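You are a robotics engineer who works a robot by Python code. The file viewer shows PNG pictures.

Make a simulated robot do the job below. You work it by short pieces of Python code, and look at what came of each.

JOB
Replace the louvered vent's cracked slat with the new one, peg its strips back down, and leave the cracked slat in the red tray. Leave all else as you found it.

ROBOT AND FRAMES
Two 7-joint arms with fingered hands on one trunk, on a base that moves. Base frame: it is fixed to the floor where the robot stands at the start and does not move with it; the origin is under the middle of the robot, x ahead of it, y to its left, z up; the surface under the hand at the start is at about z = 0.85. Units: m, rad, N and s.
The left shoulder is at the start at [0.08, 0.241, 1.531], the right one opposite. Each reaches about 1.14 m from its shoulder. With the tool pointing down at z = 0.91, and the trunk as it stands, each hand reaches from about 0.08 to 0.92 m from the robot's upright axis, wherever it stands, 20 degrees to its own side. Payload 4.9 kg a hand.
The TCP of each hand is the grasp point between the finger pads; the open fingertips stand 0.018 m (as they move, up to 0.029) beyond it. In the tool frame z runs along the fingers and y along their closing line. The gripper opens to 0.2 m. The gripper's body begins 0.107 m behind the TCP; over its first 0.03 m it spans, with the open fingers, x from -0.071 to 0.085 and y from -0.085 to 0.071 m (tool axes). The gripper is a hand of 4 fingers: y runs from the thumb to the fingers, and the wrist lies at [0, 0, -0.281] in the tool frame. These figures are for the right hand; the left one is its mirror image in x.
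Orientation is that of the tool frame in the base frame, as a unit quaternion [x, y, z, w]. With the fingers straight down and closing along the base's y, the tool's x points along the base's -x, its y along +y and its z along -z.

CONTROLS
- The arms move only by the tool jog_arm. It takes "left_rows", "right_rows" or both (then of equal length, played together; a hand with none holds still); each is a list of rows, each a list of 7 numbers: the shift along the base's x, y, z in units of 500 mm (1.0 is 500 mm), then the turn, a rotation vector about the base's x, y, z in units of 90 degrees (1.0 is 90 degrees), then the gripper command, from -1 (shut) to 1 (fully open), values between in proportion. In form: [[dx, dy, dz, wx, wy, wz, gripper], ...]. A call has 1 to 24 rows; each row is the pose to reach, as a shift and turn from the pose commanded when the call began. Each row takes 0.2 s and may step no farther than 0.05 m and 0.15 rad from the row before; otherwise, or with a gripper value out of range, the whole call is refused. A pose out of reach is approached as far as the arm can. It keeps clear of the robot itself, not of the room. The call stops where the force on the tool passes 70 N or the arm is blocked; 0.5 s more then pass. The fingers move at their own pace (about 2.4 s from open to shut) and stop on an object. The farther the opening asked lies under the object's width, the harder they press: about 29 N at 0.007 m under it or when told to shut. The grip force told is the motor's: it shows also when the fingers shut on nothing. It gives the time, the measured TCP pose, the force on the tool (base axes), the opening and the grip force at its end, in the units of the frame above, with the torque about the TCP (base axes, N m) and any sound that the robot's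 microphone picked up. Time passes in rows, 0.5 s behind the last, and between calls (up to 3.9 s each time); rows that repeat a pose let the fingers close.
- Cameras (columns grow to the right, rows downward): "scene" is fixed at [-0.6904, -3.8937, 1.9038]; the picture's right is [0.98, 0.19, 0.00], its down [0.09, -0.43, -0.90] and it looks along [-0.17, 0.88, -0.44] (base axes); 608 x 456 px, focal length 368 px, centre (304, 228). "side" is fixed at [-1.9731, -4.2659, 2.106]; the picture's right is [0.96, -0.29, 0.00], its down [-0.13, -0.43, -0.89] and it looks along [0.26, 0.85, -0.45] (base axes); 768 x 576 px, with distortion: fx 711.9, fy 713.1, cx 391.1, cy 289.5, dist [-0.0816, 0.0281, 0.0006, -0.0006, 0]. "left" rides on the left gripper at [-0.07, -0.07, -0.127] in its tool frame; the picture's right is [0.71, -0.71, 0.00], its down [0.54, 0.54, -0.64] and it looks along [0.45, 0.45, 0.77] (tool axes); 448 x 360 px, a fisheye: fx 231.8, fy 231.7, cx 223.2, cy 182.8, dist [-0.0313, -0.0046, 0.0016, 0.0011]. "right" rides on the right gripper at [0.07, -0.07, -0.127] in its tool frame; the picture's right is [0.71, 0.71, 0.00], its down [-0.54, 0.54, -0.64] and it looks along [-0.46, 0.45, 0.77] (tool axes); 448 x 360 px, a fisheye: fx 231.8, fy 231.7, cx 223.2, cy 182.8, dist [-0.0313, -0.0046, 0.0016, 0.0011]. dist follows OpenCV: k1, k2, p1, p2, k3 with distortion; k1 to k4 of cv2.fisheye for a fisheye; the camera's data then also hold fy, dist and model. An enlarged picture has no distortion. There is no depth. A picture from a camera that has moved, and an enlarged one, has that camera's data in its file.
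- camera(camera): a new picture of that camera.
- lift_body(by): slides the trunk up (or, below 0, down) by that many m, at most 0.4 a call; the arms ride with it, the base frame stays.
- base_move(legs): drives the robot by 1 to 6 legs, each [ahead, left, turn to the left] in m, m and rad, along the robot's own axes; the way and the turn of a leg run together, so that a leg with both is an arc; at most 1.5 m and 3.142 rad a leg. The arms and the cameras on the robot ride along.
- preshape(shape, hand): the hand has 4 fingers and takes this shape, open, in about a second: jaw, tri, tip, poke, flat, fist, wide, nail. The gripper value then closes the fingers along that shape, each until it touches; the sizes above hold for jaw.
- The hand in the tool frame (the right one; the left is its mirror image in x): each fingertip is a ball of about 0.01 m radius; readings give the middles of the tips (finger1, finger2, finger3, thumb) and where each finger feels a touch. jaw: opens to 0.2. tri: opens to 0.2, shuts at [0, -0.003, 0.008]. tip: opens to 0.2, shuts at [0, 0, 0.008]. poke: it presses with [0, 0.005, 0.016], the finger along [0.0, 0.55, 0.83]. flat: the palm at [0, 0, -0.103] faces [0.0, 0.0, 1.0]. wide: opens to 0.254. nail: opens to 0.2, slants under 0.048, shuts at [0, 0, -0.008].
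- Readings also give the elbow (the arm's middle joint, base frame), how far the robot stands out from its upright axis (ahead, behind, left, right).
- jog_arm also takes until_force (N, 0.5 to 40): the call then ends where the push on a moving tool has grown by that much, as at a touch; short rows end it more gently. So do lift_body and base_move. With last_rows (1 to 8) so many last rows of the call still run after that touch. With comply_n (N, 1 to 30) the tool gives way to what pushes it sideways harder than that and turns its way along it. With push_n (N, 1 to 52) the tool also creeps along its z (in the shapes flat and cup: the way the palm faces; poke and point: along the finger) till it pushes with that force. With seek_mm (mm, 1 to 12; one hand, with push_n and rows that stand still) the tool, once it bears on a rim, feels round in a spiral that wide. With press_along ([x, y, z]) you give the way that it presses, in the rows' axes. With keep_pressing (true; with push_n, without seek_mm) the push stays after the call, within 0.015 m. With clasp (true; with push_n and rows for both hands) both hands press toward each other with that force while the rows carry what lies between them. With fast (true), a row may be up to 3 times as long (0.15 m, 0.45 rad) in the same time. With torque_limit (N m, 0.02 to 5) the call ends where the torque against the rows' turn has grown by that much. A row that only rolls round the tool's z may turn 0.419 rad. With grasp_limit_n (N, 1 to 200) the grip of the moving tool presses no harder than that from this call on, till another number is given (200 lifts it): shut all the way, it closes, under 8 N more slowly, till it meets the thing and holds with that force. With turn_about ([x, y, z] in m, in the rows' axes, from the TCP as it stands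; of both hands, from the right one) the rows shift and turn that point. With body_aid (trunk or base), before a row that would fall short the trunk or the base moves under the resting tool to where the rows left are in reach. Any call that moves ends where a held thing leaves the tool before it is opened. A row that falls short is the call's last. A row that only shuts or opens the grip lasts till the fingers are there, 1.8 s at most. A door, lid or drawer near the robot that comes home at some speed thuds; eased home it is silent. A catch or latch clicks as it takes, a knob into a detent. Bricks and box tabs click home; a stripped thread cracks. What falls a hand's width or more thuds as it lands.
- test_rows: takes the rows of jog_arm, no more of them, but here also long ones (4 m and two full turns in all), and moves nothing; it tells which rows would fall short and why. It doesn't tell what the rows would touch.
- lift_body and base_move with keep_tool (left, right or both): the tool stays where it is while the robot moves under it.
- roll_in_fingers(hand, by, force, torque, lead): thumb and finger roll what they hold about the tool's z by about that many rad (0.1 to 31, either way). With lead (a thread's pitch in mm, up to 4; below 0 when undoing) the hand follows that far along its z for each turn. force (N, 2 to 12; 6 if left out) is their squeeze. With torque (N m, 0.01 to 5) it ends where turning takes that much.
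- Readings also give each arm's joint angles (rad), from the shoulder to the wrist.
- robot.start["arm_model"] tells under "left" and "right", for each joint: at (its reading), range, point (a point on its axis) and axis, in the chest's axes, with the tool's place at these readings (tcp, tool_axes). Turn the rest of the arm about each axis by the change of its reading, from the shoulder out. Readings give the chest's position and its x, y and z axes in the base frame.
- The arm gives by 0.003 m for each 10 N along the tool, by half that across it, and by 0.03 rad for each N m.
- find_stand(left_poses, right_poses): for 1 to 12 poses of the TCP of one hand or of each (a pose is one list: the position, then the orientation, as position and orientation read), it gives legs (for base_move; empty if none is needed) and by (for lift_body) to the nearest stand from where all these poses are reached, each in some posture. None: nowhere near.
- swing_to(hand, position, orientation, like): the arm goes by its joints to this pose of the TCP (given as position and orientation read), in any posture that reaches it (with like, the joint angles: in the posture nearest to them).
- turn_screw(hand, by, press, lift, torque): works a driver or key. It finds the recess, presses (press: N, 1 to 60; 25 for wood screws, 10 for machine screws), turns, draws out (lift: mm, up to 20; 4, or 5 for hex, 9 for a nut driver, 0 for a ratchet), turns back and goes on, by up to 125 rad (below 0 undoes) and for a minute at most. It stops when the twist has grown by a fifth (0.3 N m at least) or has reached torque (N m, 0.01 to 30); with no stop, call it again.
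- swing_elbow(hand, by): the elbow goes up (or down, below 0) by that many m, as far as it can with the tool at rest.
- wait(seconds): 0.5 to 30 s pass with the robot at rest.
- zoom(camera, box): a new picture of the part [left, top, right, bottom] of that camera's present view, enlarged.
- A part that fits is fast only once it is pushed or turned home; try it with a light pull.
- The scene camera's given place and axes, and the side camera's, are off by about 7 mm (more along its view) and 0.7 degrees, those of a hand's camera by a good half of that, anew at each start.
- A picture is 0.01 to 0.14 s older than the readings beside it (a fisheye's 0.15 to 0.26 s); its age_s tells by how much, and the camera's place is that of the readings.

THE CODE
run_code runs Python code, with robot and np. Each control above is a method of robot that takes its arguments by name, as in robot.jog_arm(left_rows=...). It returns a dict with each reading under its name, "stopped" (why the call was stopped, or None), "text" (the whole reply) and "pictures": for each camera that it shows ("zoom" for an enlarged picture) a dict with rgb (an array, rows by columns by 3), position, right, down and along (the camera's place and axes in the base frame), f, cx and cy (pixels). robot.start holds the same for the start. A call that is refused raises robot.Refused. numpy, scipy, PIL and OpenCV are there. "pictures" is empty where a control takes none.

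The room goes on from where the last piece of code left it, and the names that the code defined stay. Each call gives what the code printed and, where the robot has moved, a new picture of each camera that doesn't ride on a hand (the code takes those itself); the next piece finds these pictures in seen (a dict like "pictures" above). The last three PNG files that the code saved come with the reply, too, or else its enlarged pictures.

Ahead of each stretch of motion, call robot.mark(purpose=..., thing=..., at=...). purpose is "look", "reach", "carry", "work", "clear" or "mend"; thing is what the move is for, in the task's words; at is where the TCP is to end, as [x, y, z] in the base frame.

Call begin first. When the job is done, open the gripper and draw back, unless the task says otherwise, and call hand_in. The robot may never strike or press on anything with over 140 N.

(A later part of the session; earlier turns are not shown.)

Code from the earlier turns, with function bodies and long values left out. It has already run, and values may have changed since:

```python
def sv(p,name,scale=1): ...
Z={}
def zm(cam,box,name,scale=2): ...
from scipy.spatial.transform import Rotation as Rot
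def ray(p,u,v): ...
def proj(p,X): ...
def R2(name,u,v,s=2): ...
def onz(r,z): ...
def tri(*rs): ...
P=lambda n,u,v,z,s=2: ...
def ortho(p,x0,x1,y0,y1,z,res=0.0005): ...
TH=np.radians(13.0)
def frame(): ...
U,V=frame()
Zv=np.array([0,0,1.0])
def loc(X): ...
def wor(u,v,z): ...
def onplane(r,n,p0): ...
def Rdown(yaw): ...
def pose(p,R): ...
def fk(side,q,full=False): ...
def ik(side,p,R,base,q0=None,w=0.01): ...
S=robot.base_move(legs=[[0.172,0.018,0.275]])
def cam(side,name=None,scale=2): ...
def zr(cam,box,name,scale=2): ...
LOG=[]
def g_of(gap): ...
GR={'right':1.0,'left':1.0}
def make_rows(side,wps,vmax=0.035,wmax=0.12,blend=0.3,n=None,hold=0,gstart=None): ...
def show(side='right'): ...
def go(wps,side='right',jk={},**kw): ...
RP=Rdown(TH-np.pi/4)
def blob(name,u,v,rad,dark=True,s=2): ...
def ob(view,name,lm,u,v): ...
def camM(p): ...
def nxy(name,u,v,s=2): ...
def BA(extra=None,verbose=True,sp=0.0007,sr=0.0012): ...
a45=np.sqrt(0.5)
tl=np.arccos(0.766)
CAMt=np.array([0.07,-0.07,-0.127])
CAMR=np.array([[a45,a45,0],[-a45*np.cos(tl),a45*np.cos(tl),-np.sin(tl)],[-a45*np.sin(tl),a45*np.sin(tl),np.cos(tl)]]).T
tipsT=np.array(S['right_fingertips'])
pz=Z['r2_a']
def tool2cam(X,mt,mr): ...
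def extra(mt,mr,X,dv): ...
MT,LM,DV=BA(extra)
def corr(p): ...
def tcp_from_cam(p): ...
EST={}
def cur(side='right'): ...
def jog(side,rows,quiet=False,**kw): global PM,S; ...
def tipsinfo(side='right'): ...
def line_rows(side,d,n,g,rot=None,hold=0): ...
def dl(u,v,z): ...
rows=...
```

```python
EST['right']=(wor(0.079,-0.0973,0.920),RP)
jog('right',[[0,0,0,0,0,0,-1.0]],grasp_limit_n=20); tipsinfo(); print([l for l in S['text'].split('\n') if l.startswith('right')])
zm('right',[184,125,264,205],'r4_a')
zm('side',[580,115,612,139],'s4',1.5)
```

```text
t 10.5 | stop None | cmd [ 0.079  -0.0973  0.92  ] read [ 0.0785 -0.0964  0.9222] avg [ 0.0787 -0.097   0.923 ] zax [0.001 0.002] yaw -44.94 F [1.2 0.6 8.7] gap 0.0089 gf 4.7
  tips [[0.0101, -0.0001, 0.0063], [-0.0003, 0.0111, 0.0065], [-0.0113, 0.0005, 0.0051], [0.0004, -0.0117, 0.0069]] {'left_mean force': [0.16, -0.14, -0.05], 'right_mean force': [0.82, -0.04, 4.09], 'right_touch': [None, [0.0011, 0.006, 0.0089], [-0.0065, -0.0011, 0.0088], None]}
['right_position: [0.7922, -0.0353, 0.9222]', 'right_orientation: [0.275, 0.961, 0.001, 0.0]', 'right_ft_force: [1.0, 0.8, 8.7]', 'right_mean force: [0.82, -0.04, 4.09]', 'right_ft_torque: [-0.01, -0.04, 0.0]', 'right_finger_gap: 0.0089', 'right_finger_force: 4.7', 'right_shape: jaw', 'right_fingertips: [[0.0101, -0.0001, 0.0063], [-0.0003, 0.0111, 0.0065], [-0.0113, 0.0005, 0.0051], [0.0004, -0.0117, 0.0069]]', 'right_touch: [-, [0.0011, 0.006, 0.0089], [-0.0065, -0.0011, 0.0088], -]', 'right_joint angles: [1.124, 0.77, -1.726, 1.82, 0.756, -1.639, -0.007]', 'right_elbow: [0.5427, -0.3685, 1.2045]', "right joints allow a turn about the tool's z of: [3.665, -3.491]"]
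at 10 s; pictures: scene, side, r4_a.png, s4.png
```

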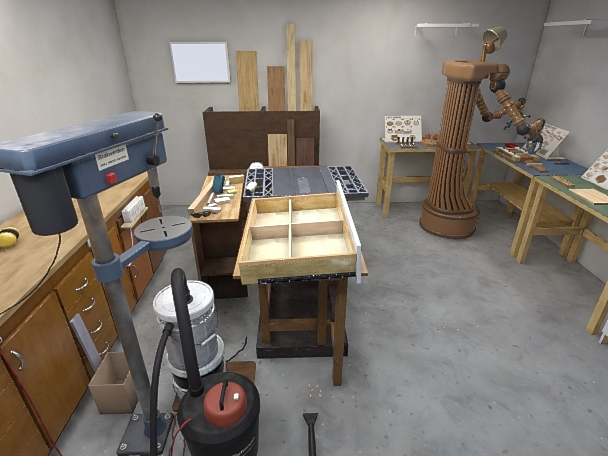

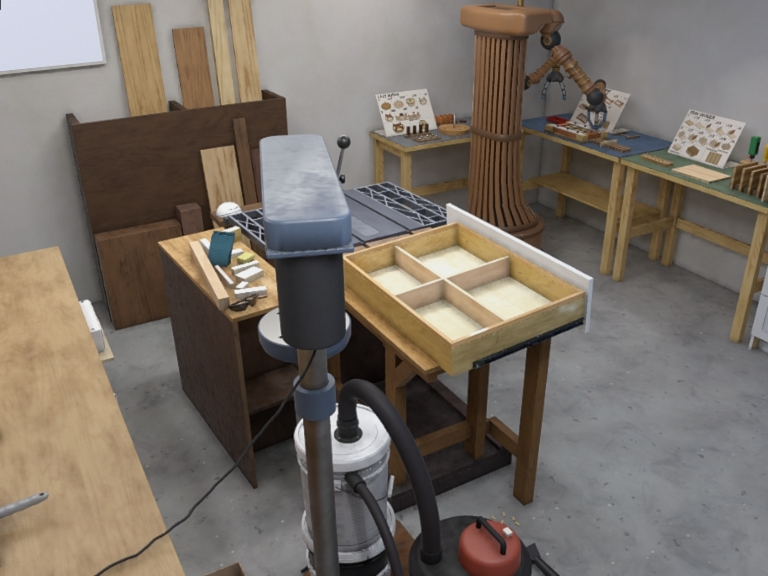

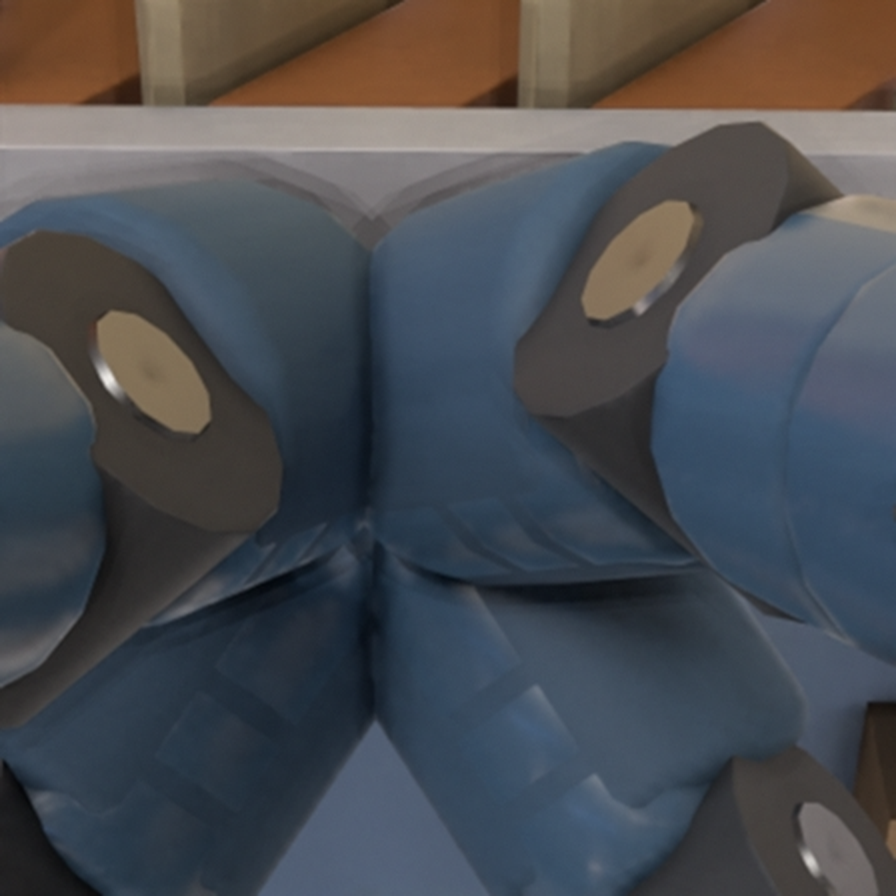

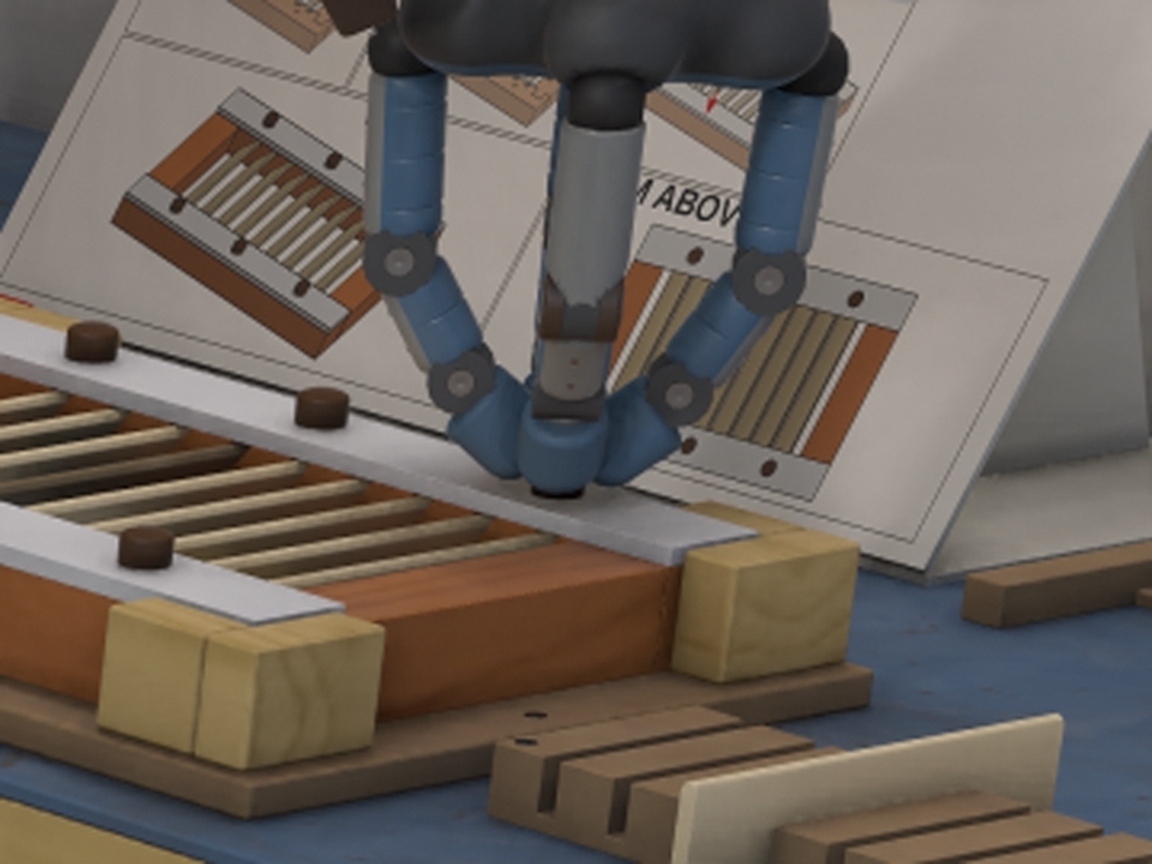

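```python
RN=Rdown(TH-np.pi/2)
robot.mark(purpose='mend',thing='far right peg',at=list(wor(0.079,-0.097,0.96)))
go([(wor(0.079,-0.097,0.94),RP,g_of(0.04)),(wor(0.079,-0.097,0.96),RN,g_of(0.08))],n=9)
S=robot.preshape(shape='nail',hand='right'); GR['right']=1.0; tipsinfo(); print(S['right_finger_gap'])
robot.mark(purpose='reach',thing='far right peg',at=list(wor(0.079,-0.097,0.92)))
go([(wor(0.079,-0.097,0.945),RN,g_of(0.026))],n=11); tipsinfo()
cam('right','R5')
zm('right',[164,100,284,220],'r5_a')
zm('side',[574,106,618,139],'s5',1.5)
```

```text
t 12.6 | stop None | cmd [ 0.079 -0.097  0.96 ] read [ 0.0788 -0.0965  0.9594] avg [ 0.0784 -0.0973  0.9602] zax [-0.001  0.002] yaw -90.5 F [ 0.3 -0.6 -0.1] gap 0.0798 gf 0.0
  tips [[0.142, -0.0002, -0.0101], [-0.0003, 0.1087, 0.0075], [-0.1389, -0.0007, -0.0068], [0.0001, -0.109, 0.0094]] {}
0.1935
t 18.8 | stop None | cmd [ 0.079 -0.097  0.945] read [ 0.0796 -0.0961  0.9445] avg [ 0.0793 -0.096   0.9446] zax [-0.001  0.002] yaw -90.18 F [ 0.7  0.  -0.8] gap 0.0258 gf 0.0
  tips [[0.146, -0.0004, -0.0133], [0.0002, 0.0238, -0.0081], [-0.146, 0.0004, -0.0126], [0.0002, -0.0227, -0.0081]] {}
at 19 s; pictures: scene, side, R5.png, r5_a.png, s5.png
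```

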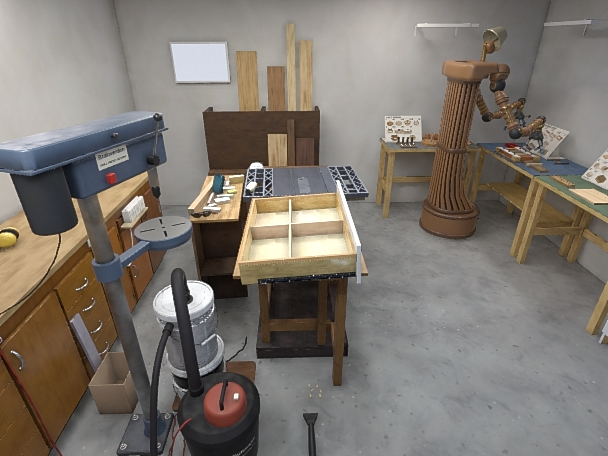

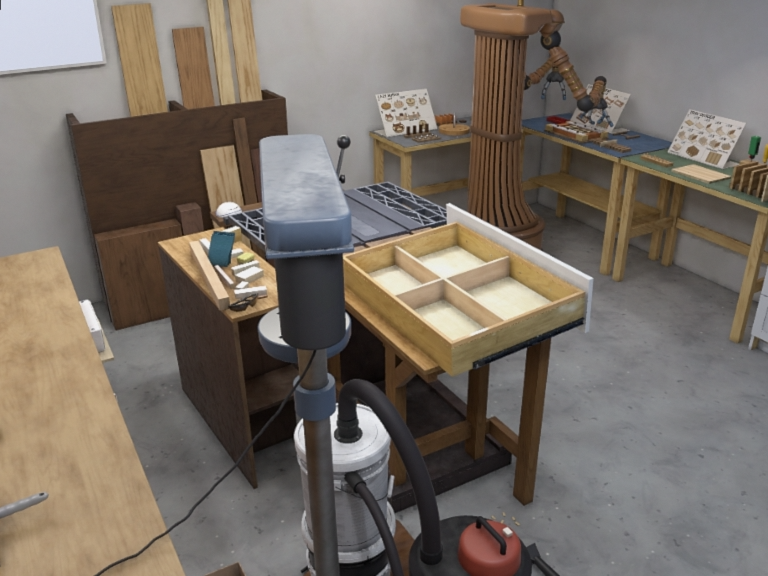

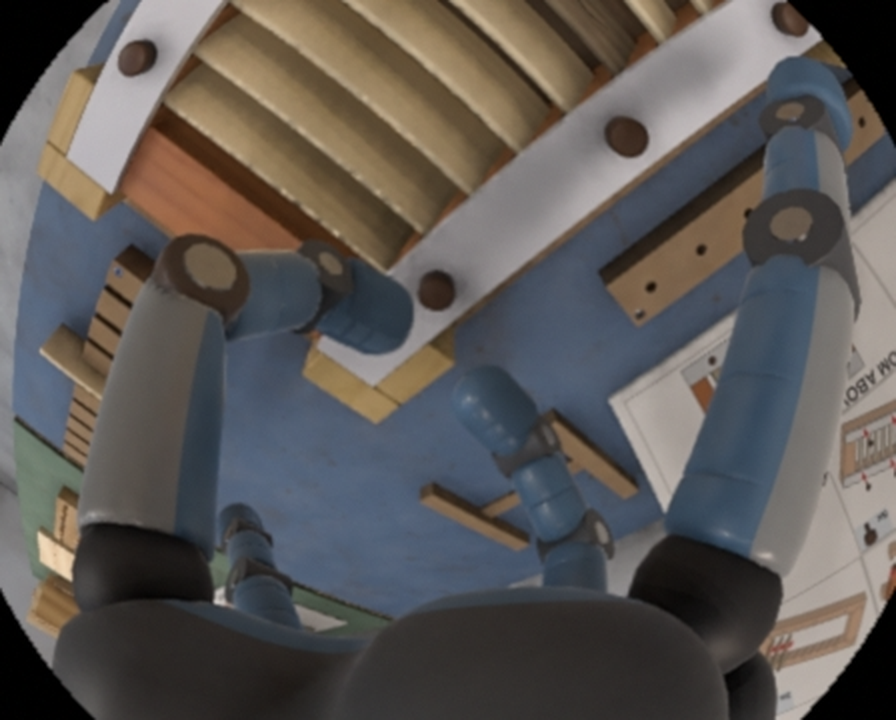

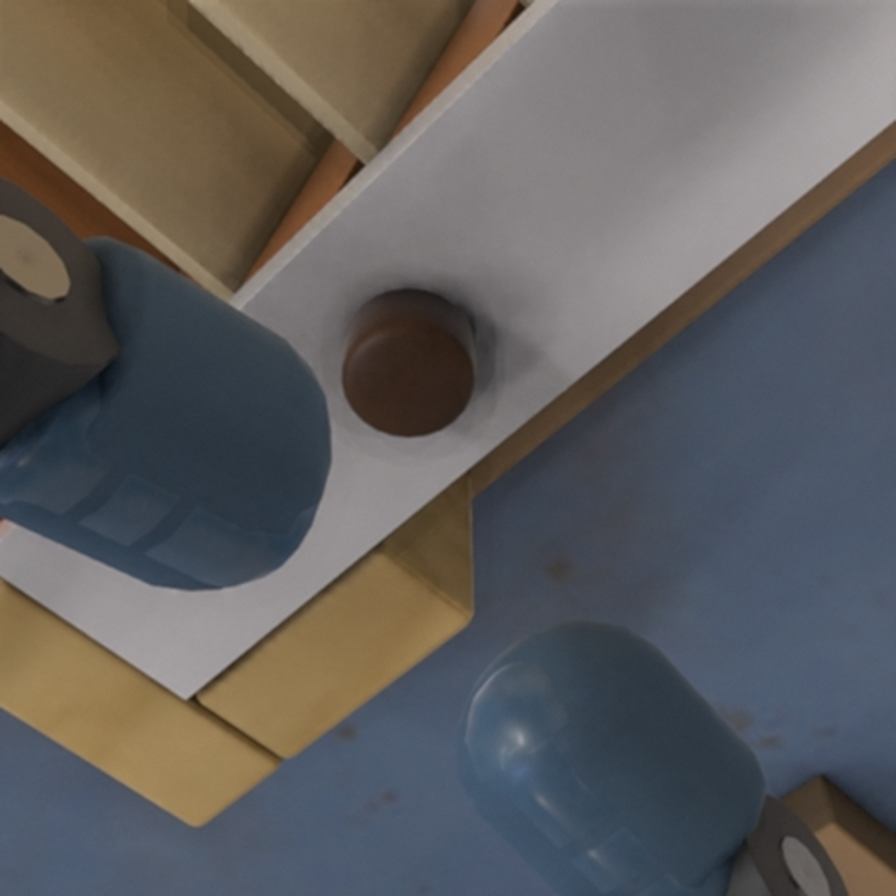

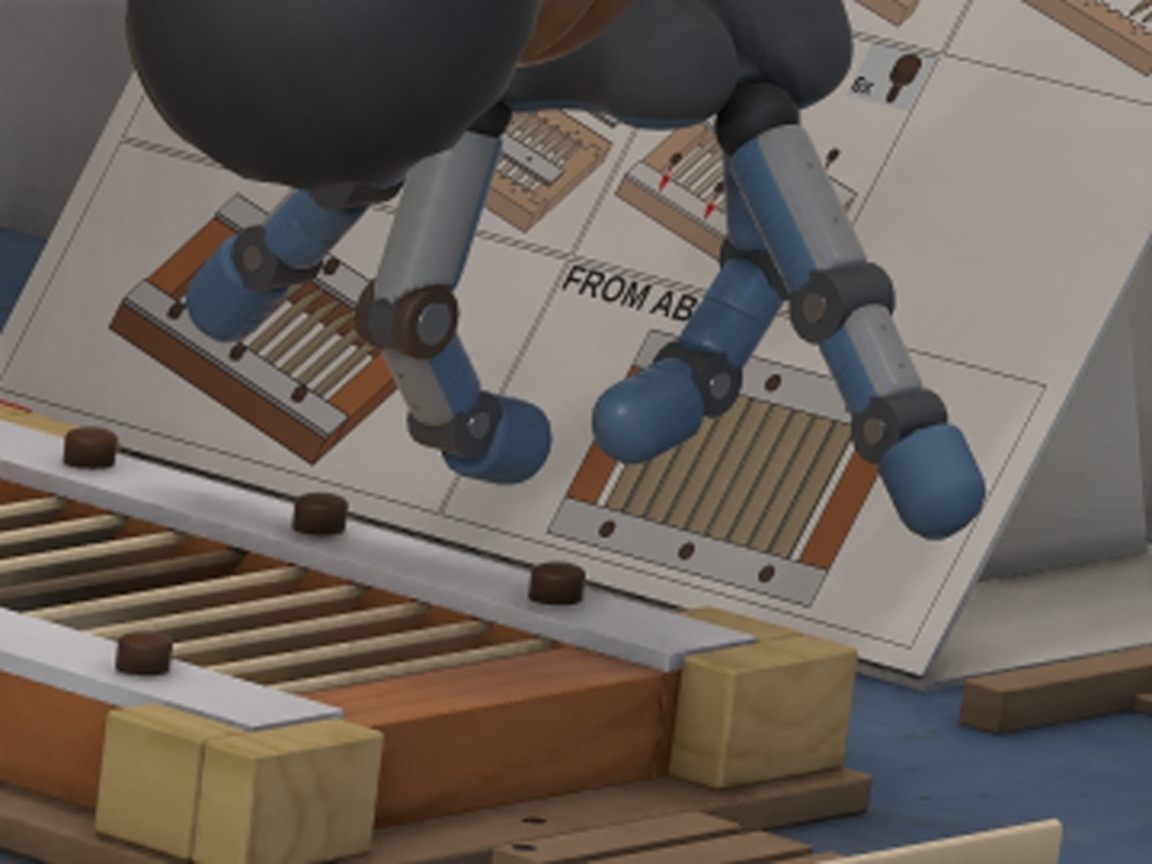

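```python
zm('right',[285,95,385,175],'r5_b')
zm('right',[20,0,130,120],'r5_c')
zm('right',[290,0,420,100],'r5_d')
print(loc(onz(ray(corr(Z['r5_a']),204,188),0.9119)), loc(tcp_from_cam(Z['R5'])[0]))
```

```text
[ 0.0778 -0.0937  0.9119] [ 0.079  -0.096   0.9447]
at 19 s; pictures: r5_b.png, r5_c.png, r5_d.png
```

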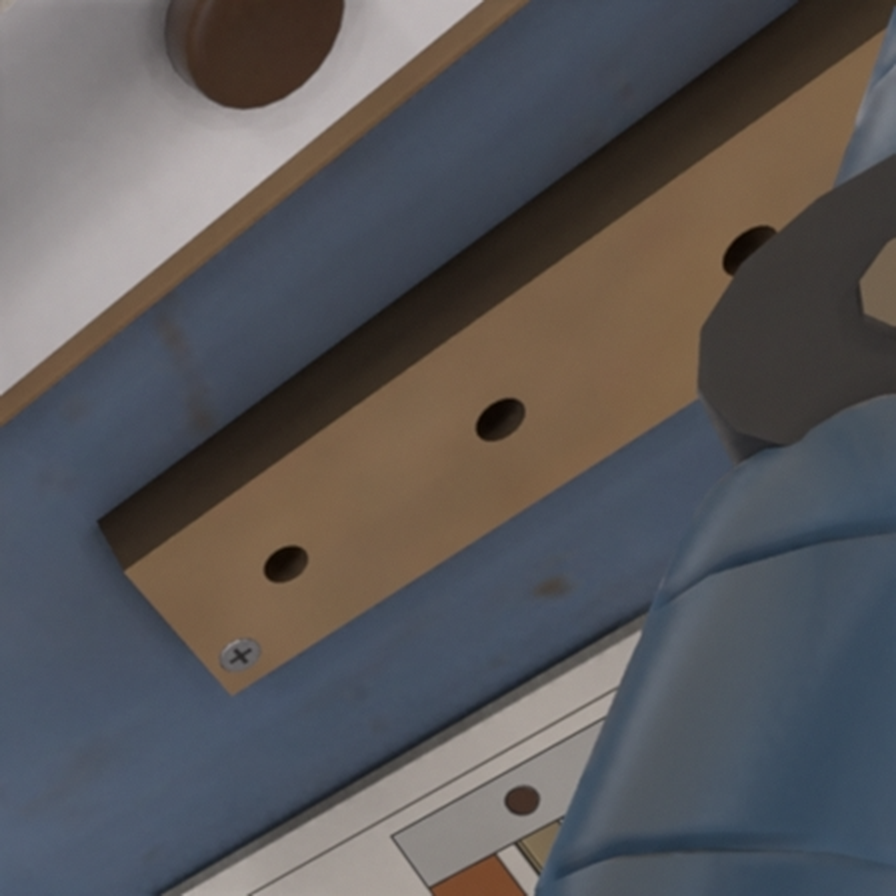

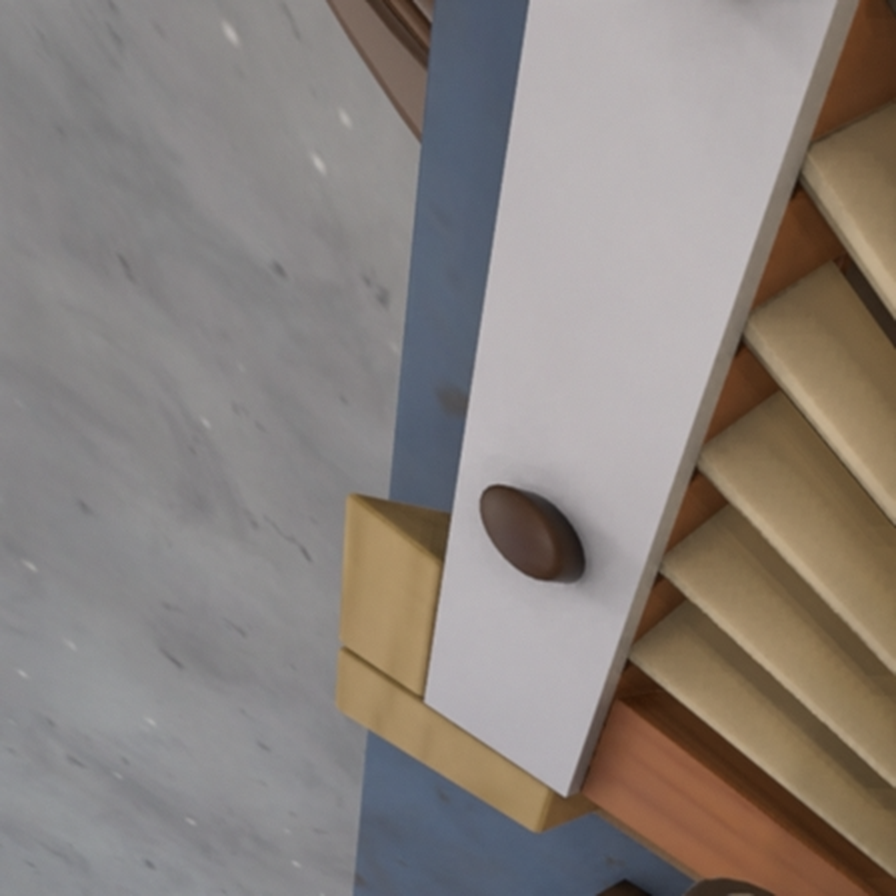

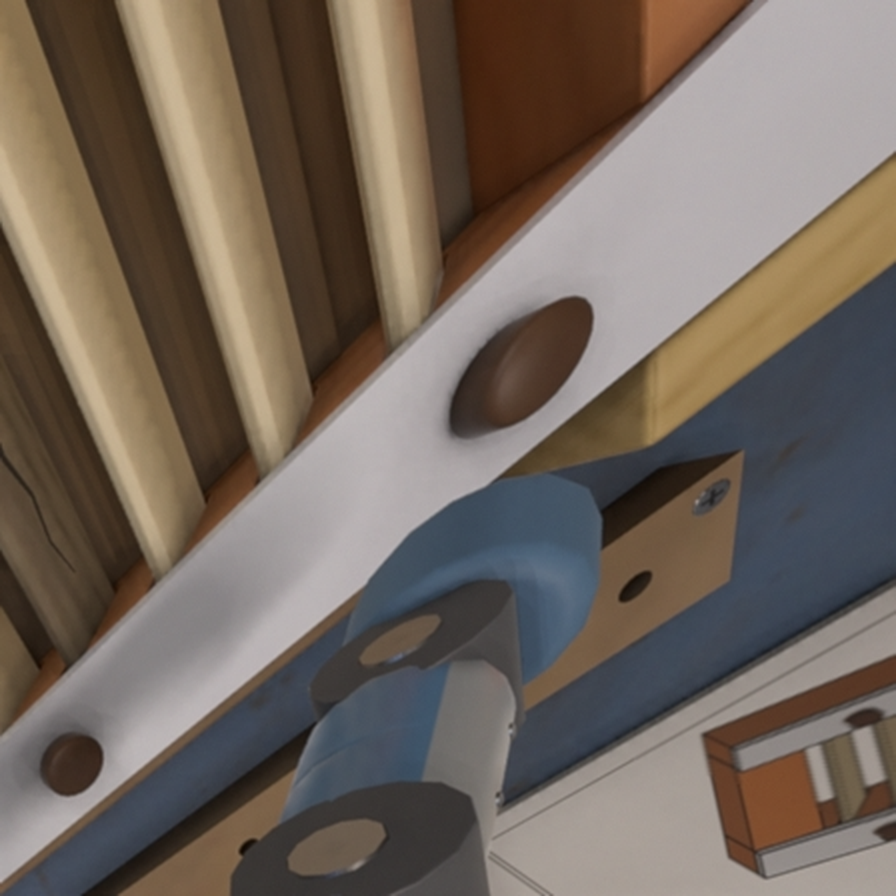

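```python
ob(3,'r5_b','h0',*blob('r5_b',286,563,24)); ob(3,'r5_b','h1',*blob('r5_b',500,419,27)); ob(3,'r5_d','h5',*blob('r5_d',635,586,19))
ob(3,'r5_b','s0',240,655); ob(3,'r5_d','s1',711,497); ob(3,'r5_b','bcR',126,572); ob(3,'r5_d','bcL',729,581)
ob(3,'r5_a','pFR',408,381); ob(3,'r5_a','cFRo',189,698); ob(3,'r5_d','pFM',76,767); ob(3,'r5_d','pFL',541,362)
ob(3,'r5_c','cNRo',425,702); ob(3,'r5_c','cNRi',566,796); ob(0,'r_a','cNRo',368,150); ob(0,'r_a','cNRi',240,323)
ob(3,'r5_c','pNR',519,532); ob(0,'r_a','pNR',607,451)
MT,LM,DV=BA(extra)
print(loc(onz(ray(corr(Z['r5_a']),204,190),LM['pFR'][2])), loc(tcp_from_cam(Z['R5'])[0]))
```

```text
mount [ 0.004  -0.0005  0.0006 -0.001   0.0021 -0.002 ] sd [0.0005 0.0026 0.0031 0.0015 0.0025 0.0029] rms px 0.7081694412939304
{0: array([ 0.    , -0.0007,  0.0005,  0.0007,  0.0002,  0.0005]), 1: array([-0.0005,  0.0007, -0.0003, -0.0002,  0.0001, -0.0001]), 2: array([ 0.0004, -0.0008,  0.001 , -0.    , -0.0007,  0.0003]), 3: array([-0.0004,  0.0008, -0.0012, -0.0005,  0.0003, -0.0009])}
bcL [0.1894 0.1738 0.87  ]
bcR [ 0.1537 -0.0459  0.8696]
cFLi [0.0619 0.1672 0.903 ]
cFRi [ 0.0617 -0.1614  0.9003]
cFRo [ 0.0977 -0.1611  0.9006]
cNRi [-0.0686 -0.1608  0.9006]
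cNRo [-0.1046 -0.1607  0.9004]
h0 [ 0.1718 -0.0262  0.8692]
h1 [0.1718 0.0098 0.8694]
h2 [0.1718 0.0459 0.8696]
h3 [0.1718 0.0819 0.8696]
h4 [0.1719 0.118  0.8696]
h5 [0.1719 0.1541 0.8697]
js [-0.0034 -0.1782  0.8625]
pFL [0.0794 0.1041 0.9106]
pFM [0.0796 0.004  0.9096]
pFR [ 0.0795 -0.0963  0.9096]
pNR [-0.0865 -0.096   0.9105]
rc [ 0.0166 -0.2217  0.8715]
rs [-0.0563 -0.2268  0.8726]
s0 [ 0.1827 -0.0407  0.8694]
s1 [0.1611 0.1691 0.8693]
[ 0.079  -0.0952  0.9096] [ 0.079  -0.096   0.9447]
at 19 s; pictures: none, as the robot has not moved
```

```python
EST['right']=(wor(0.0793,-0.0968,0.9447),RN)
go([(wor(0.079,-0.096,0.9095),RN)],n=4)
jog('right',line_rows('right',dl(0,0,-0.012),8,GR['right']),until_force=2.5); tipsinfo()
zm('right',[184,125,264,205],'r6_a')
zm('side',[580,115,612,139],'s6',1.5)
```

```text
t 20.0 | stop None | cmd [ 0.079  -0.096   0.9095] read [ 0.0785 -0.0963  0.9096] avg [ 0.0777 -0.0961  0.91  ] zax [-0.001  0.002] yaw -90.18 F [0.9 0.5 0.2] gap 0.0258 gf 0.0
t 22.0 | stop stopped in row 7 (right hand): the force on the tool changed by as much as was asked; the commanded pose now lies on the row's line, as far along as the tool got | cmd [ 0.079  -0.096   0.8975] read [ 0.0779 -0.0958  0.9012] avg [ 0.0786 -0.0962  0.9018] zax [-0.001  0.002] yaw -90.18 F [ 0.2  0.4 -0.6] gap 0.0258 gf 0.1
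  tips [[0.146, -0.0004, -0.0133], [0.0002, 0.0238, -0.0081], [-0.146, 0.0004, -0.0126], [0.0002, -0.0227, -0.0081]] {}
at 22 s; pictures: scene, side, r6_a.png, s6.png
```

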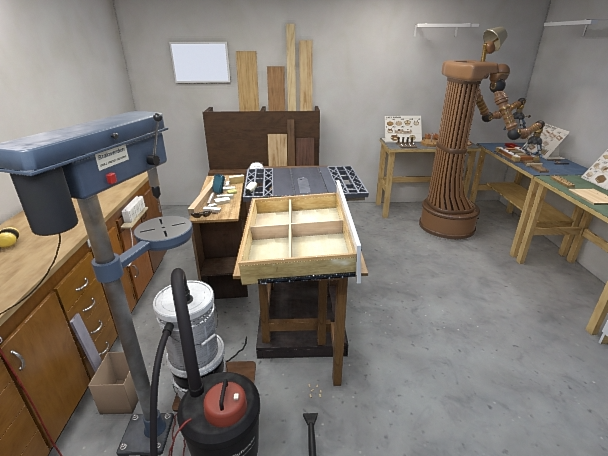

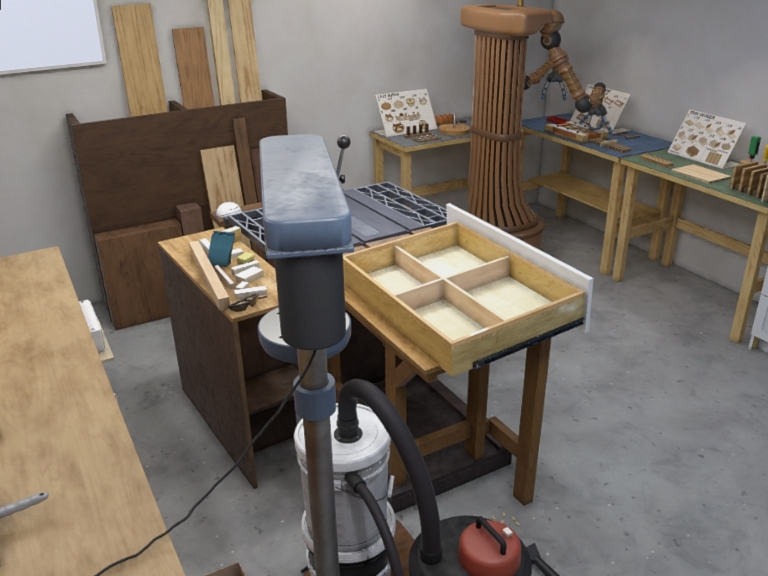

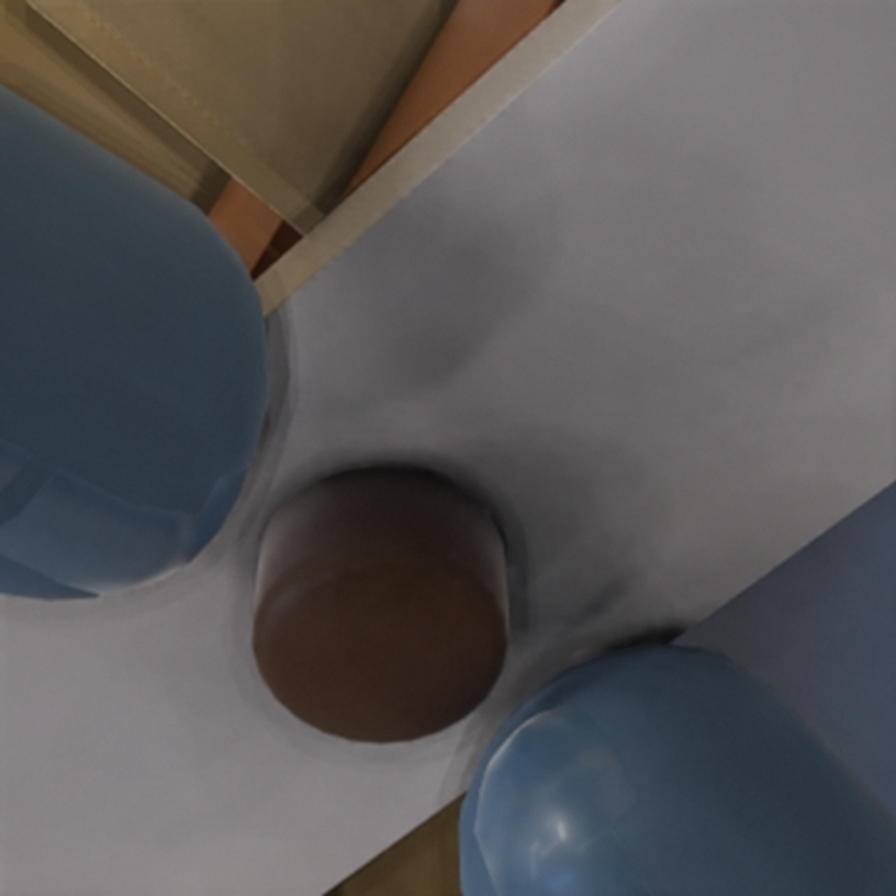

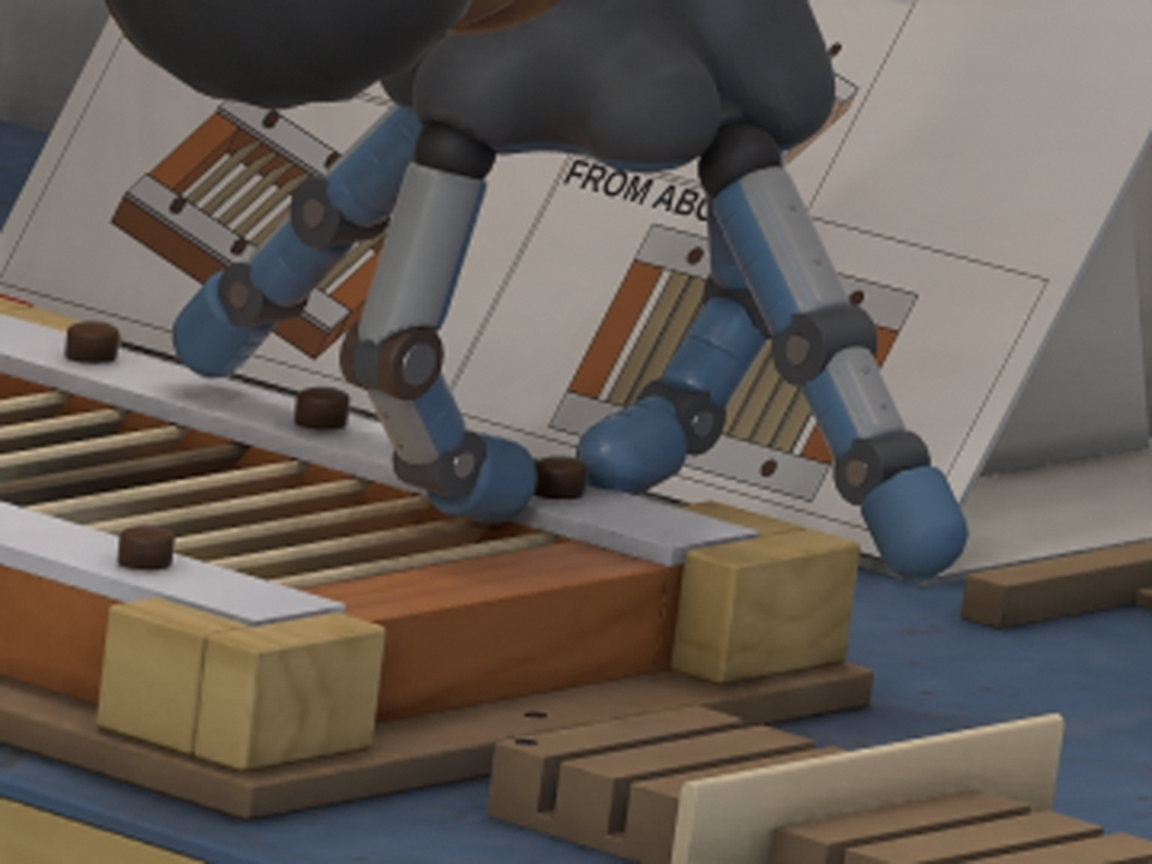

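```python
jog('right',[[0,0,0,0,0,0,-1.0]],grasp_limit_n=6,push_n=3); tipsinfo()
zm('right',[184,125,264,205],'r7_a')
zm('side',[580,115,612,139],'s7',1.5)
```

```text
t 23.3 | stop None | cmd [ 0.0786 -0.0962  0.9018] read [ 0.0789 -0.0961  0.9017] avg [ 0.079  -0.0961  0.902 ] zax [0.    0.003] yaw -90.18 F [ 1.7 -0.1  1. ] gap 0.0119 gf 5.8
  tips [[0.1388, -0.0007, -0.0066], [-0.0005, 0.0176, -0.0075], [-0.1371, 0.0005, -0.0053], [0.0005, -0.0133, -0.0082]] {'right_touch': [[0.138, -0.0003, 0.0022], [-0.0005, 0.0094, -0.0073], None, [-0.0013, -0.0068, -0.0071]]}
at 23 s; pictures: scene, side, r7_a.png, s7.png
```

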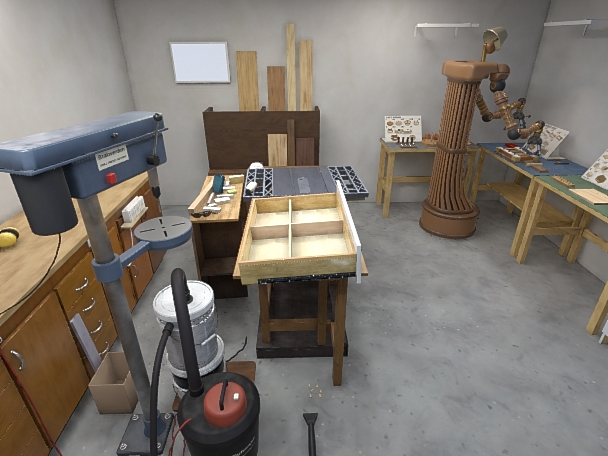

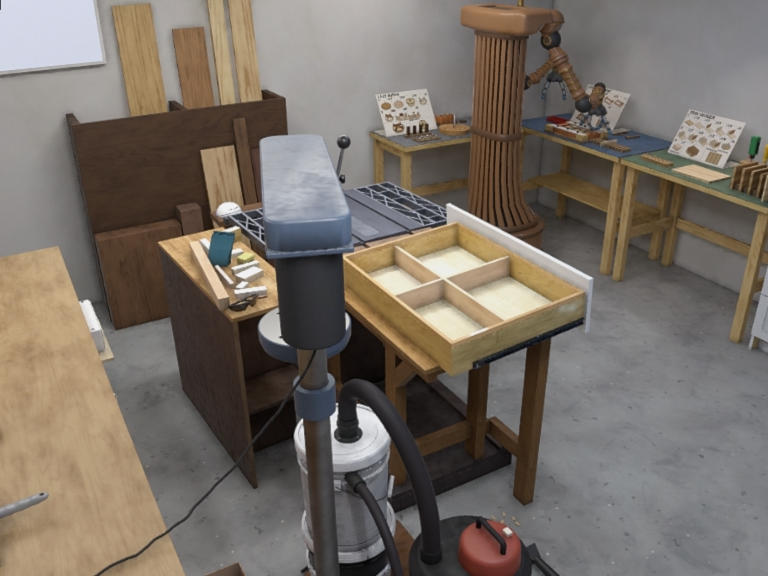

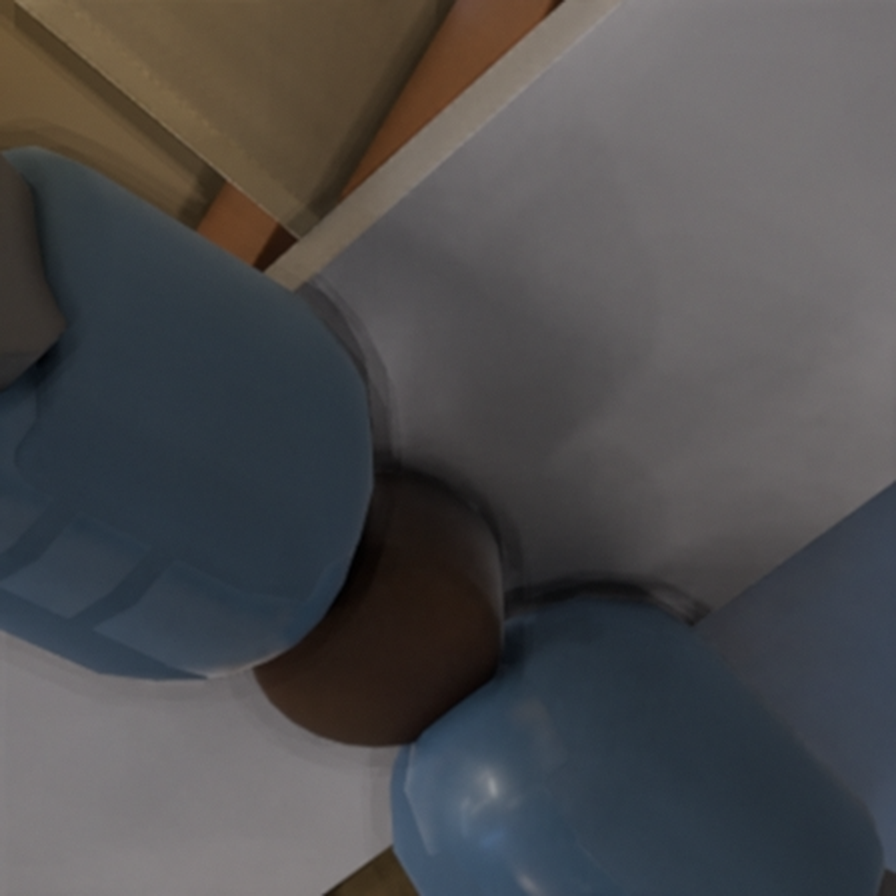

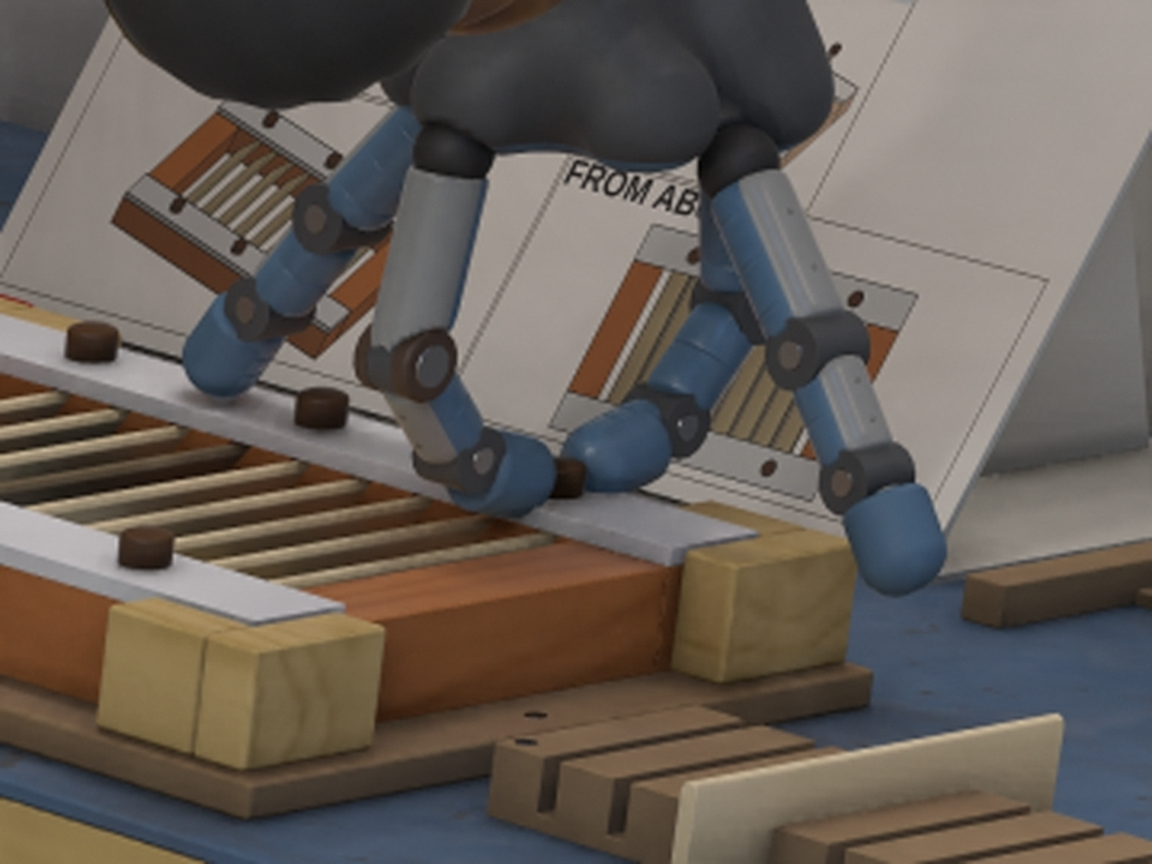

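```python
robot.mark(purpose='work',thing='far right peg',at=list(wor(0.079,-0.096,0.935)))
jog('right',line_rows('right',dl(0,0,0.005),3,-1.0),grasp_limit_n=12); tipsinfo()
zm('right',[184,125,264,205],'r8_a')
zm('side',[580,115,612,139],'s8',1.5)
```

```text
t 24.4 | stop None | cmd [ 0.079  -0.0961  0.907 ] read [ 0.0781 -0.0952  0.9063] avg [ 0.0779 -0.0958  0.9069] zax [-0.001  0.014] yaw -90.25 F [0.8 1.1 0. ] gap 0.0092 gf 11.7
  tips [[0.1279, -0.0004, 0.0006], [-0.0003, 0.0151, -0.008], [-0.1207, -0.0007, 0.0037], [0.0005, -0.0133, -0.0082]] {'right_touch': [[0.1277, 0.0011, 0.0078], [-0.0014, 0.0093, 0.0002], None, [-0.0021, -0.0071, -0.0003]]}
at 24 s; pictures: scene, side, r8_a.png, s8.png
```

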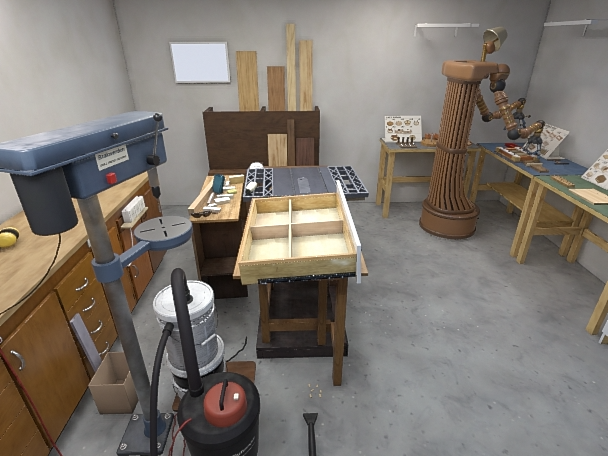

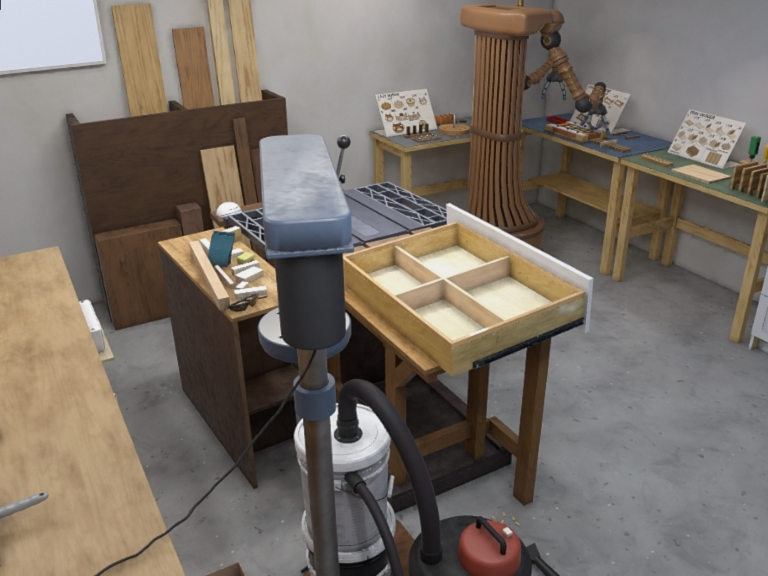

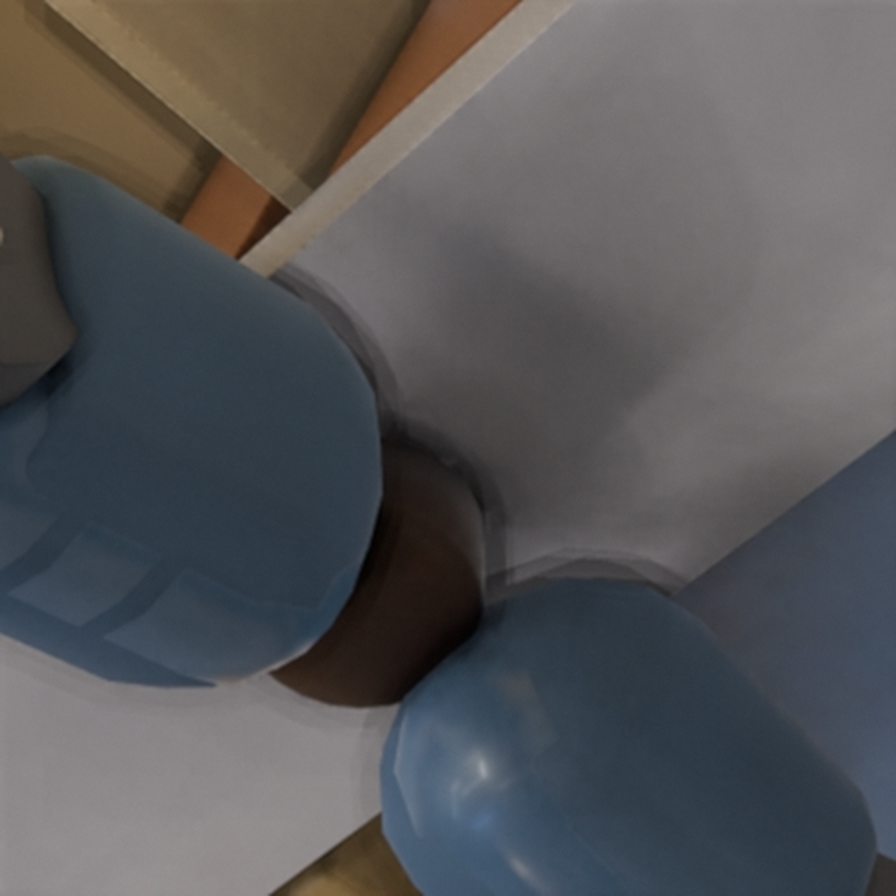

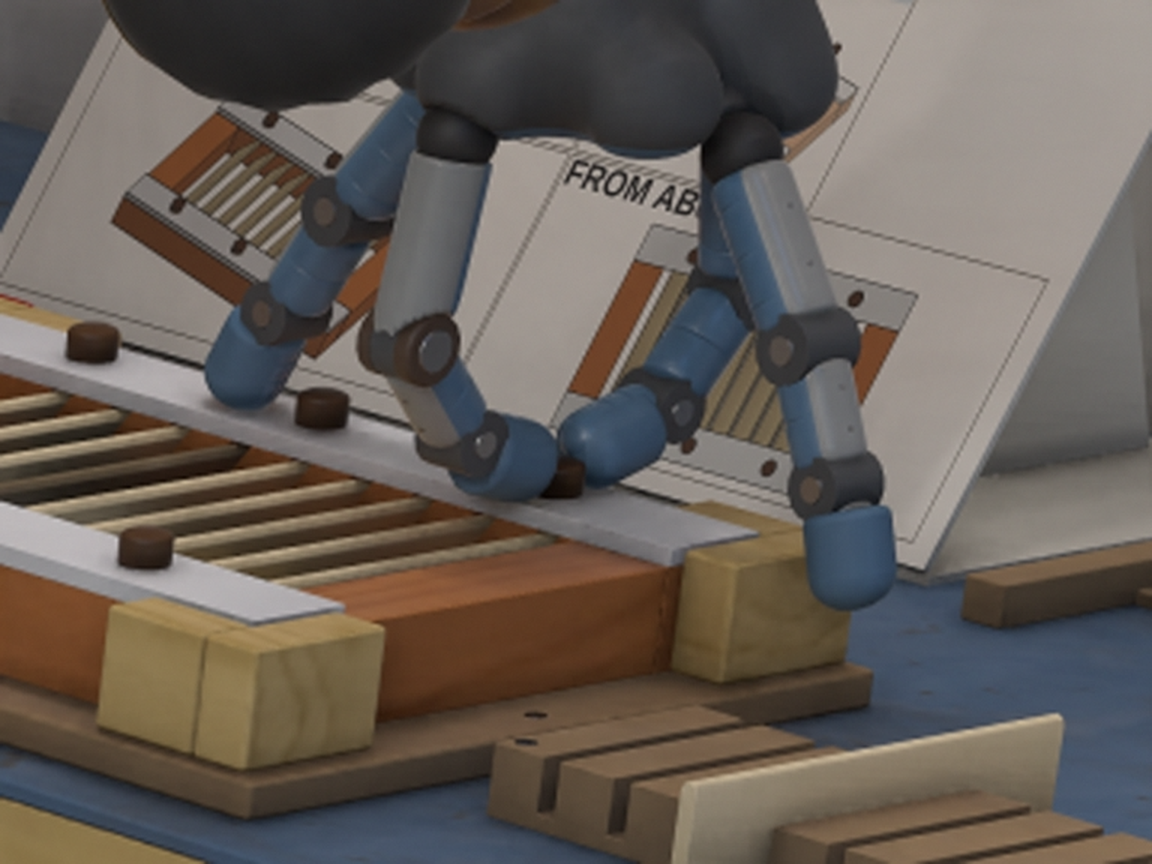

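```python
jog('right',line_rows('right',dl(0,0,0.006),3,-1.0)); tipsinfo(); print(S['right_ft_torque'])
zm('right',[184,125,264,205],'r9_a')
zm('side',[580,115,612,139],'s9',1.5)
```

```text
t 25.5 | stop None | cmd [ 0.079  -0.0961  0.913 ] read [ 0.0786 -0.0958  0.9112] avg [ 0.0779 -0.0961  0.9116] zax [0.002 0.014] yaw -90.09 F [ 1.6  1.9 -1.9] gap 0.0086 gf 12.2
  tips [[0.1247, 0.0003, 0.0021], [-0.0003, 0.0151, -0.008], [-0.1157, 0.0004, 0.0061], [0.0005, -0.0134, -0.0076]] {'right_touch': [[0.124, -0.0003, 0.0104], [-0.0015, 0.009, 0.0006], None, [-0.0019, -0.0074, 0.0017]]}
[0.24, 0.01, 0.0]
at 26 s; pictures: scene, side, r9_a.png, s9.png
```

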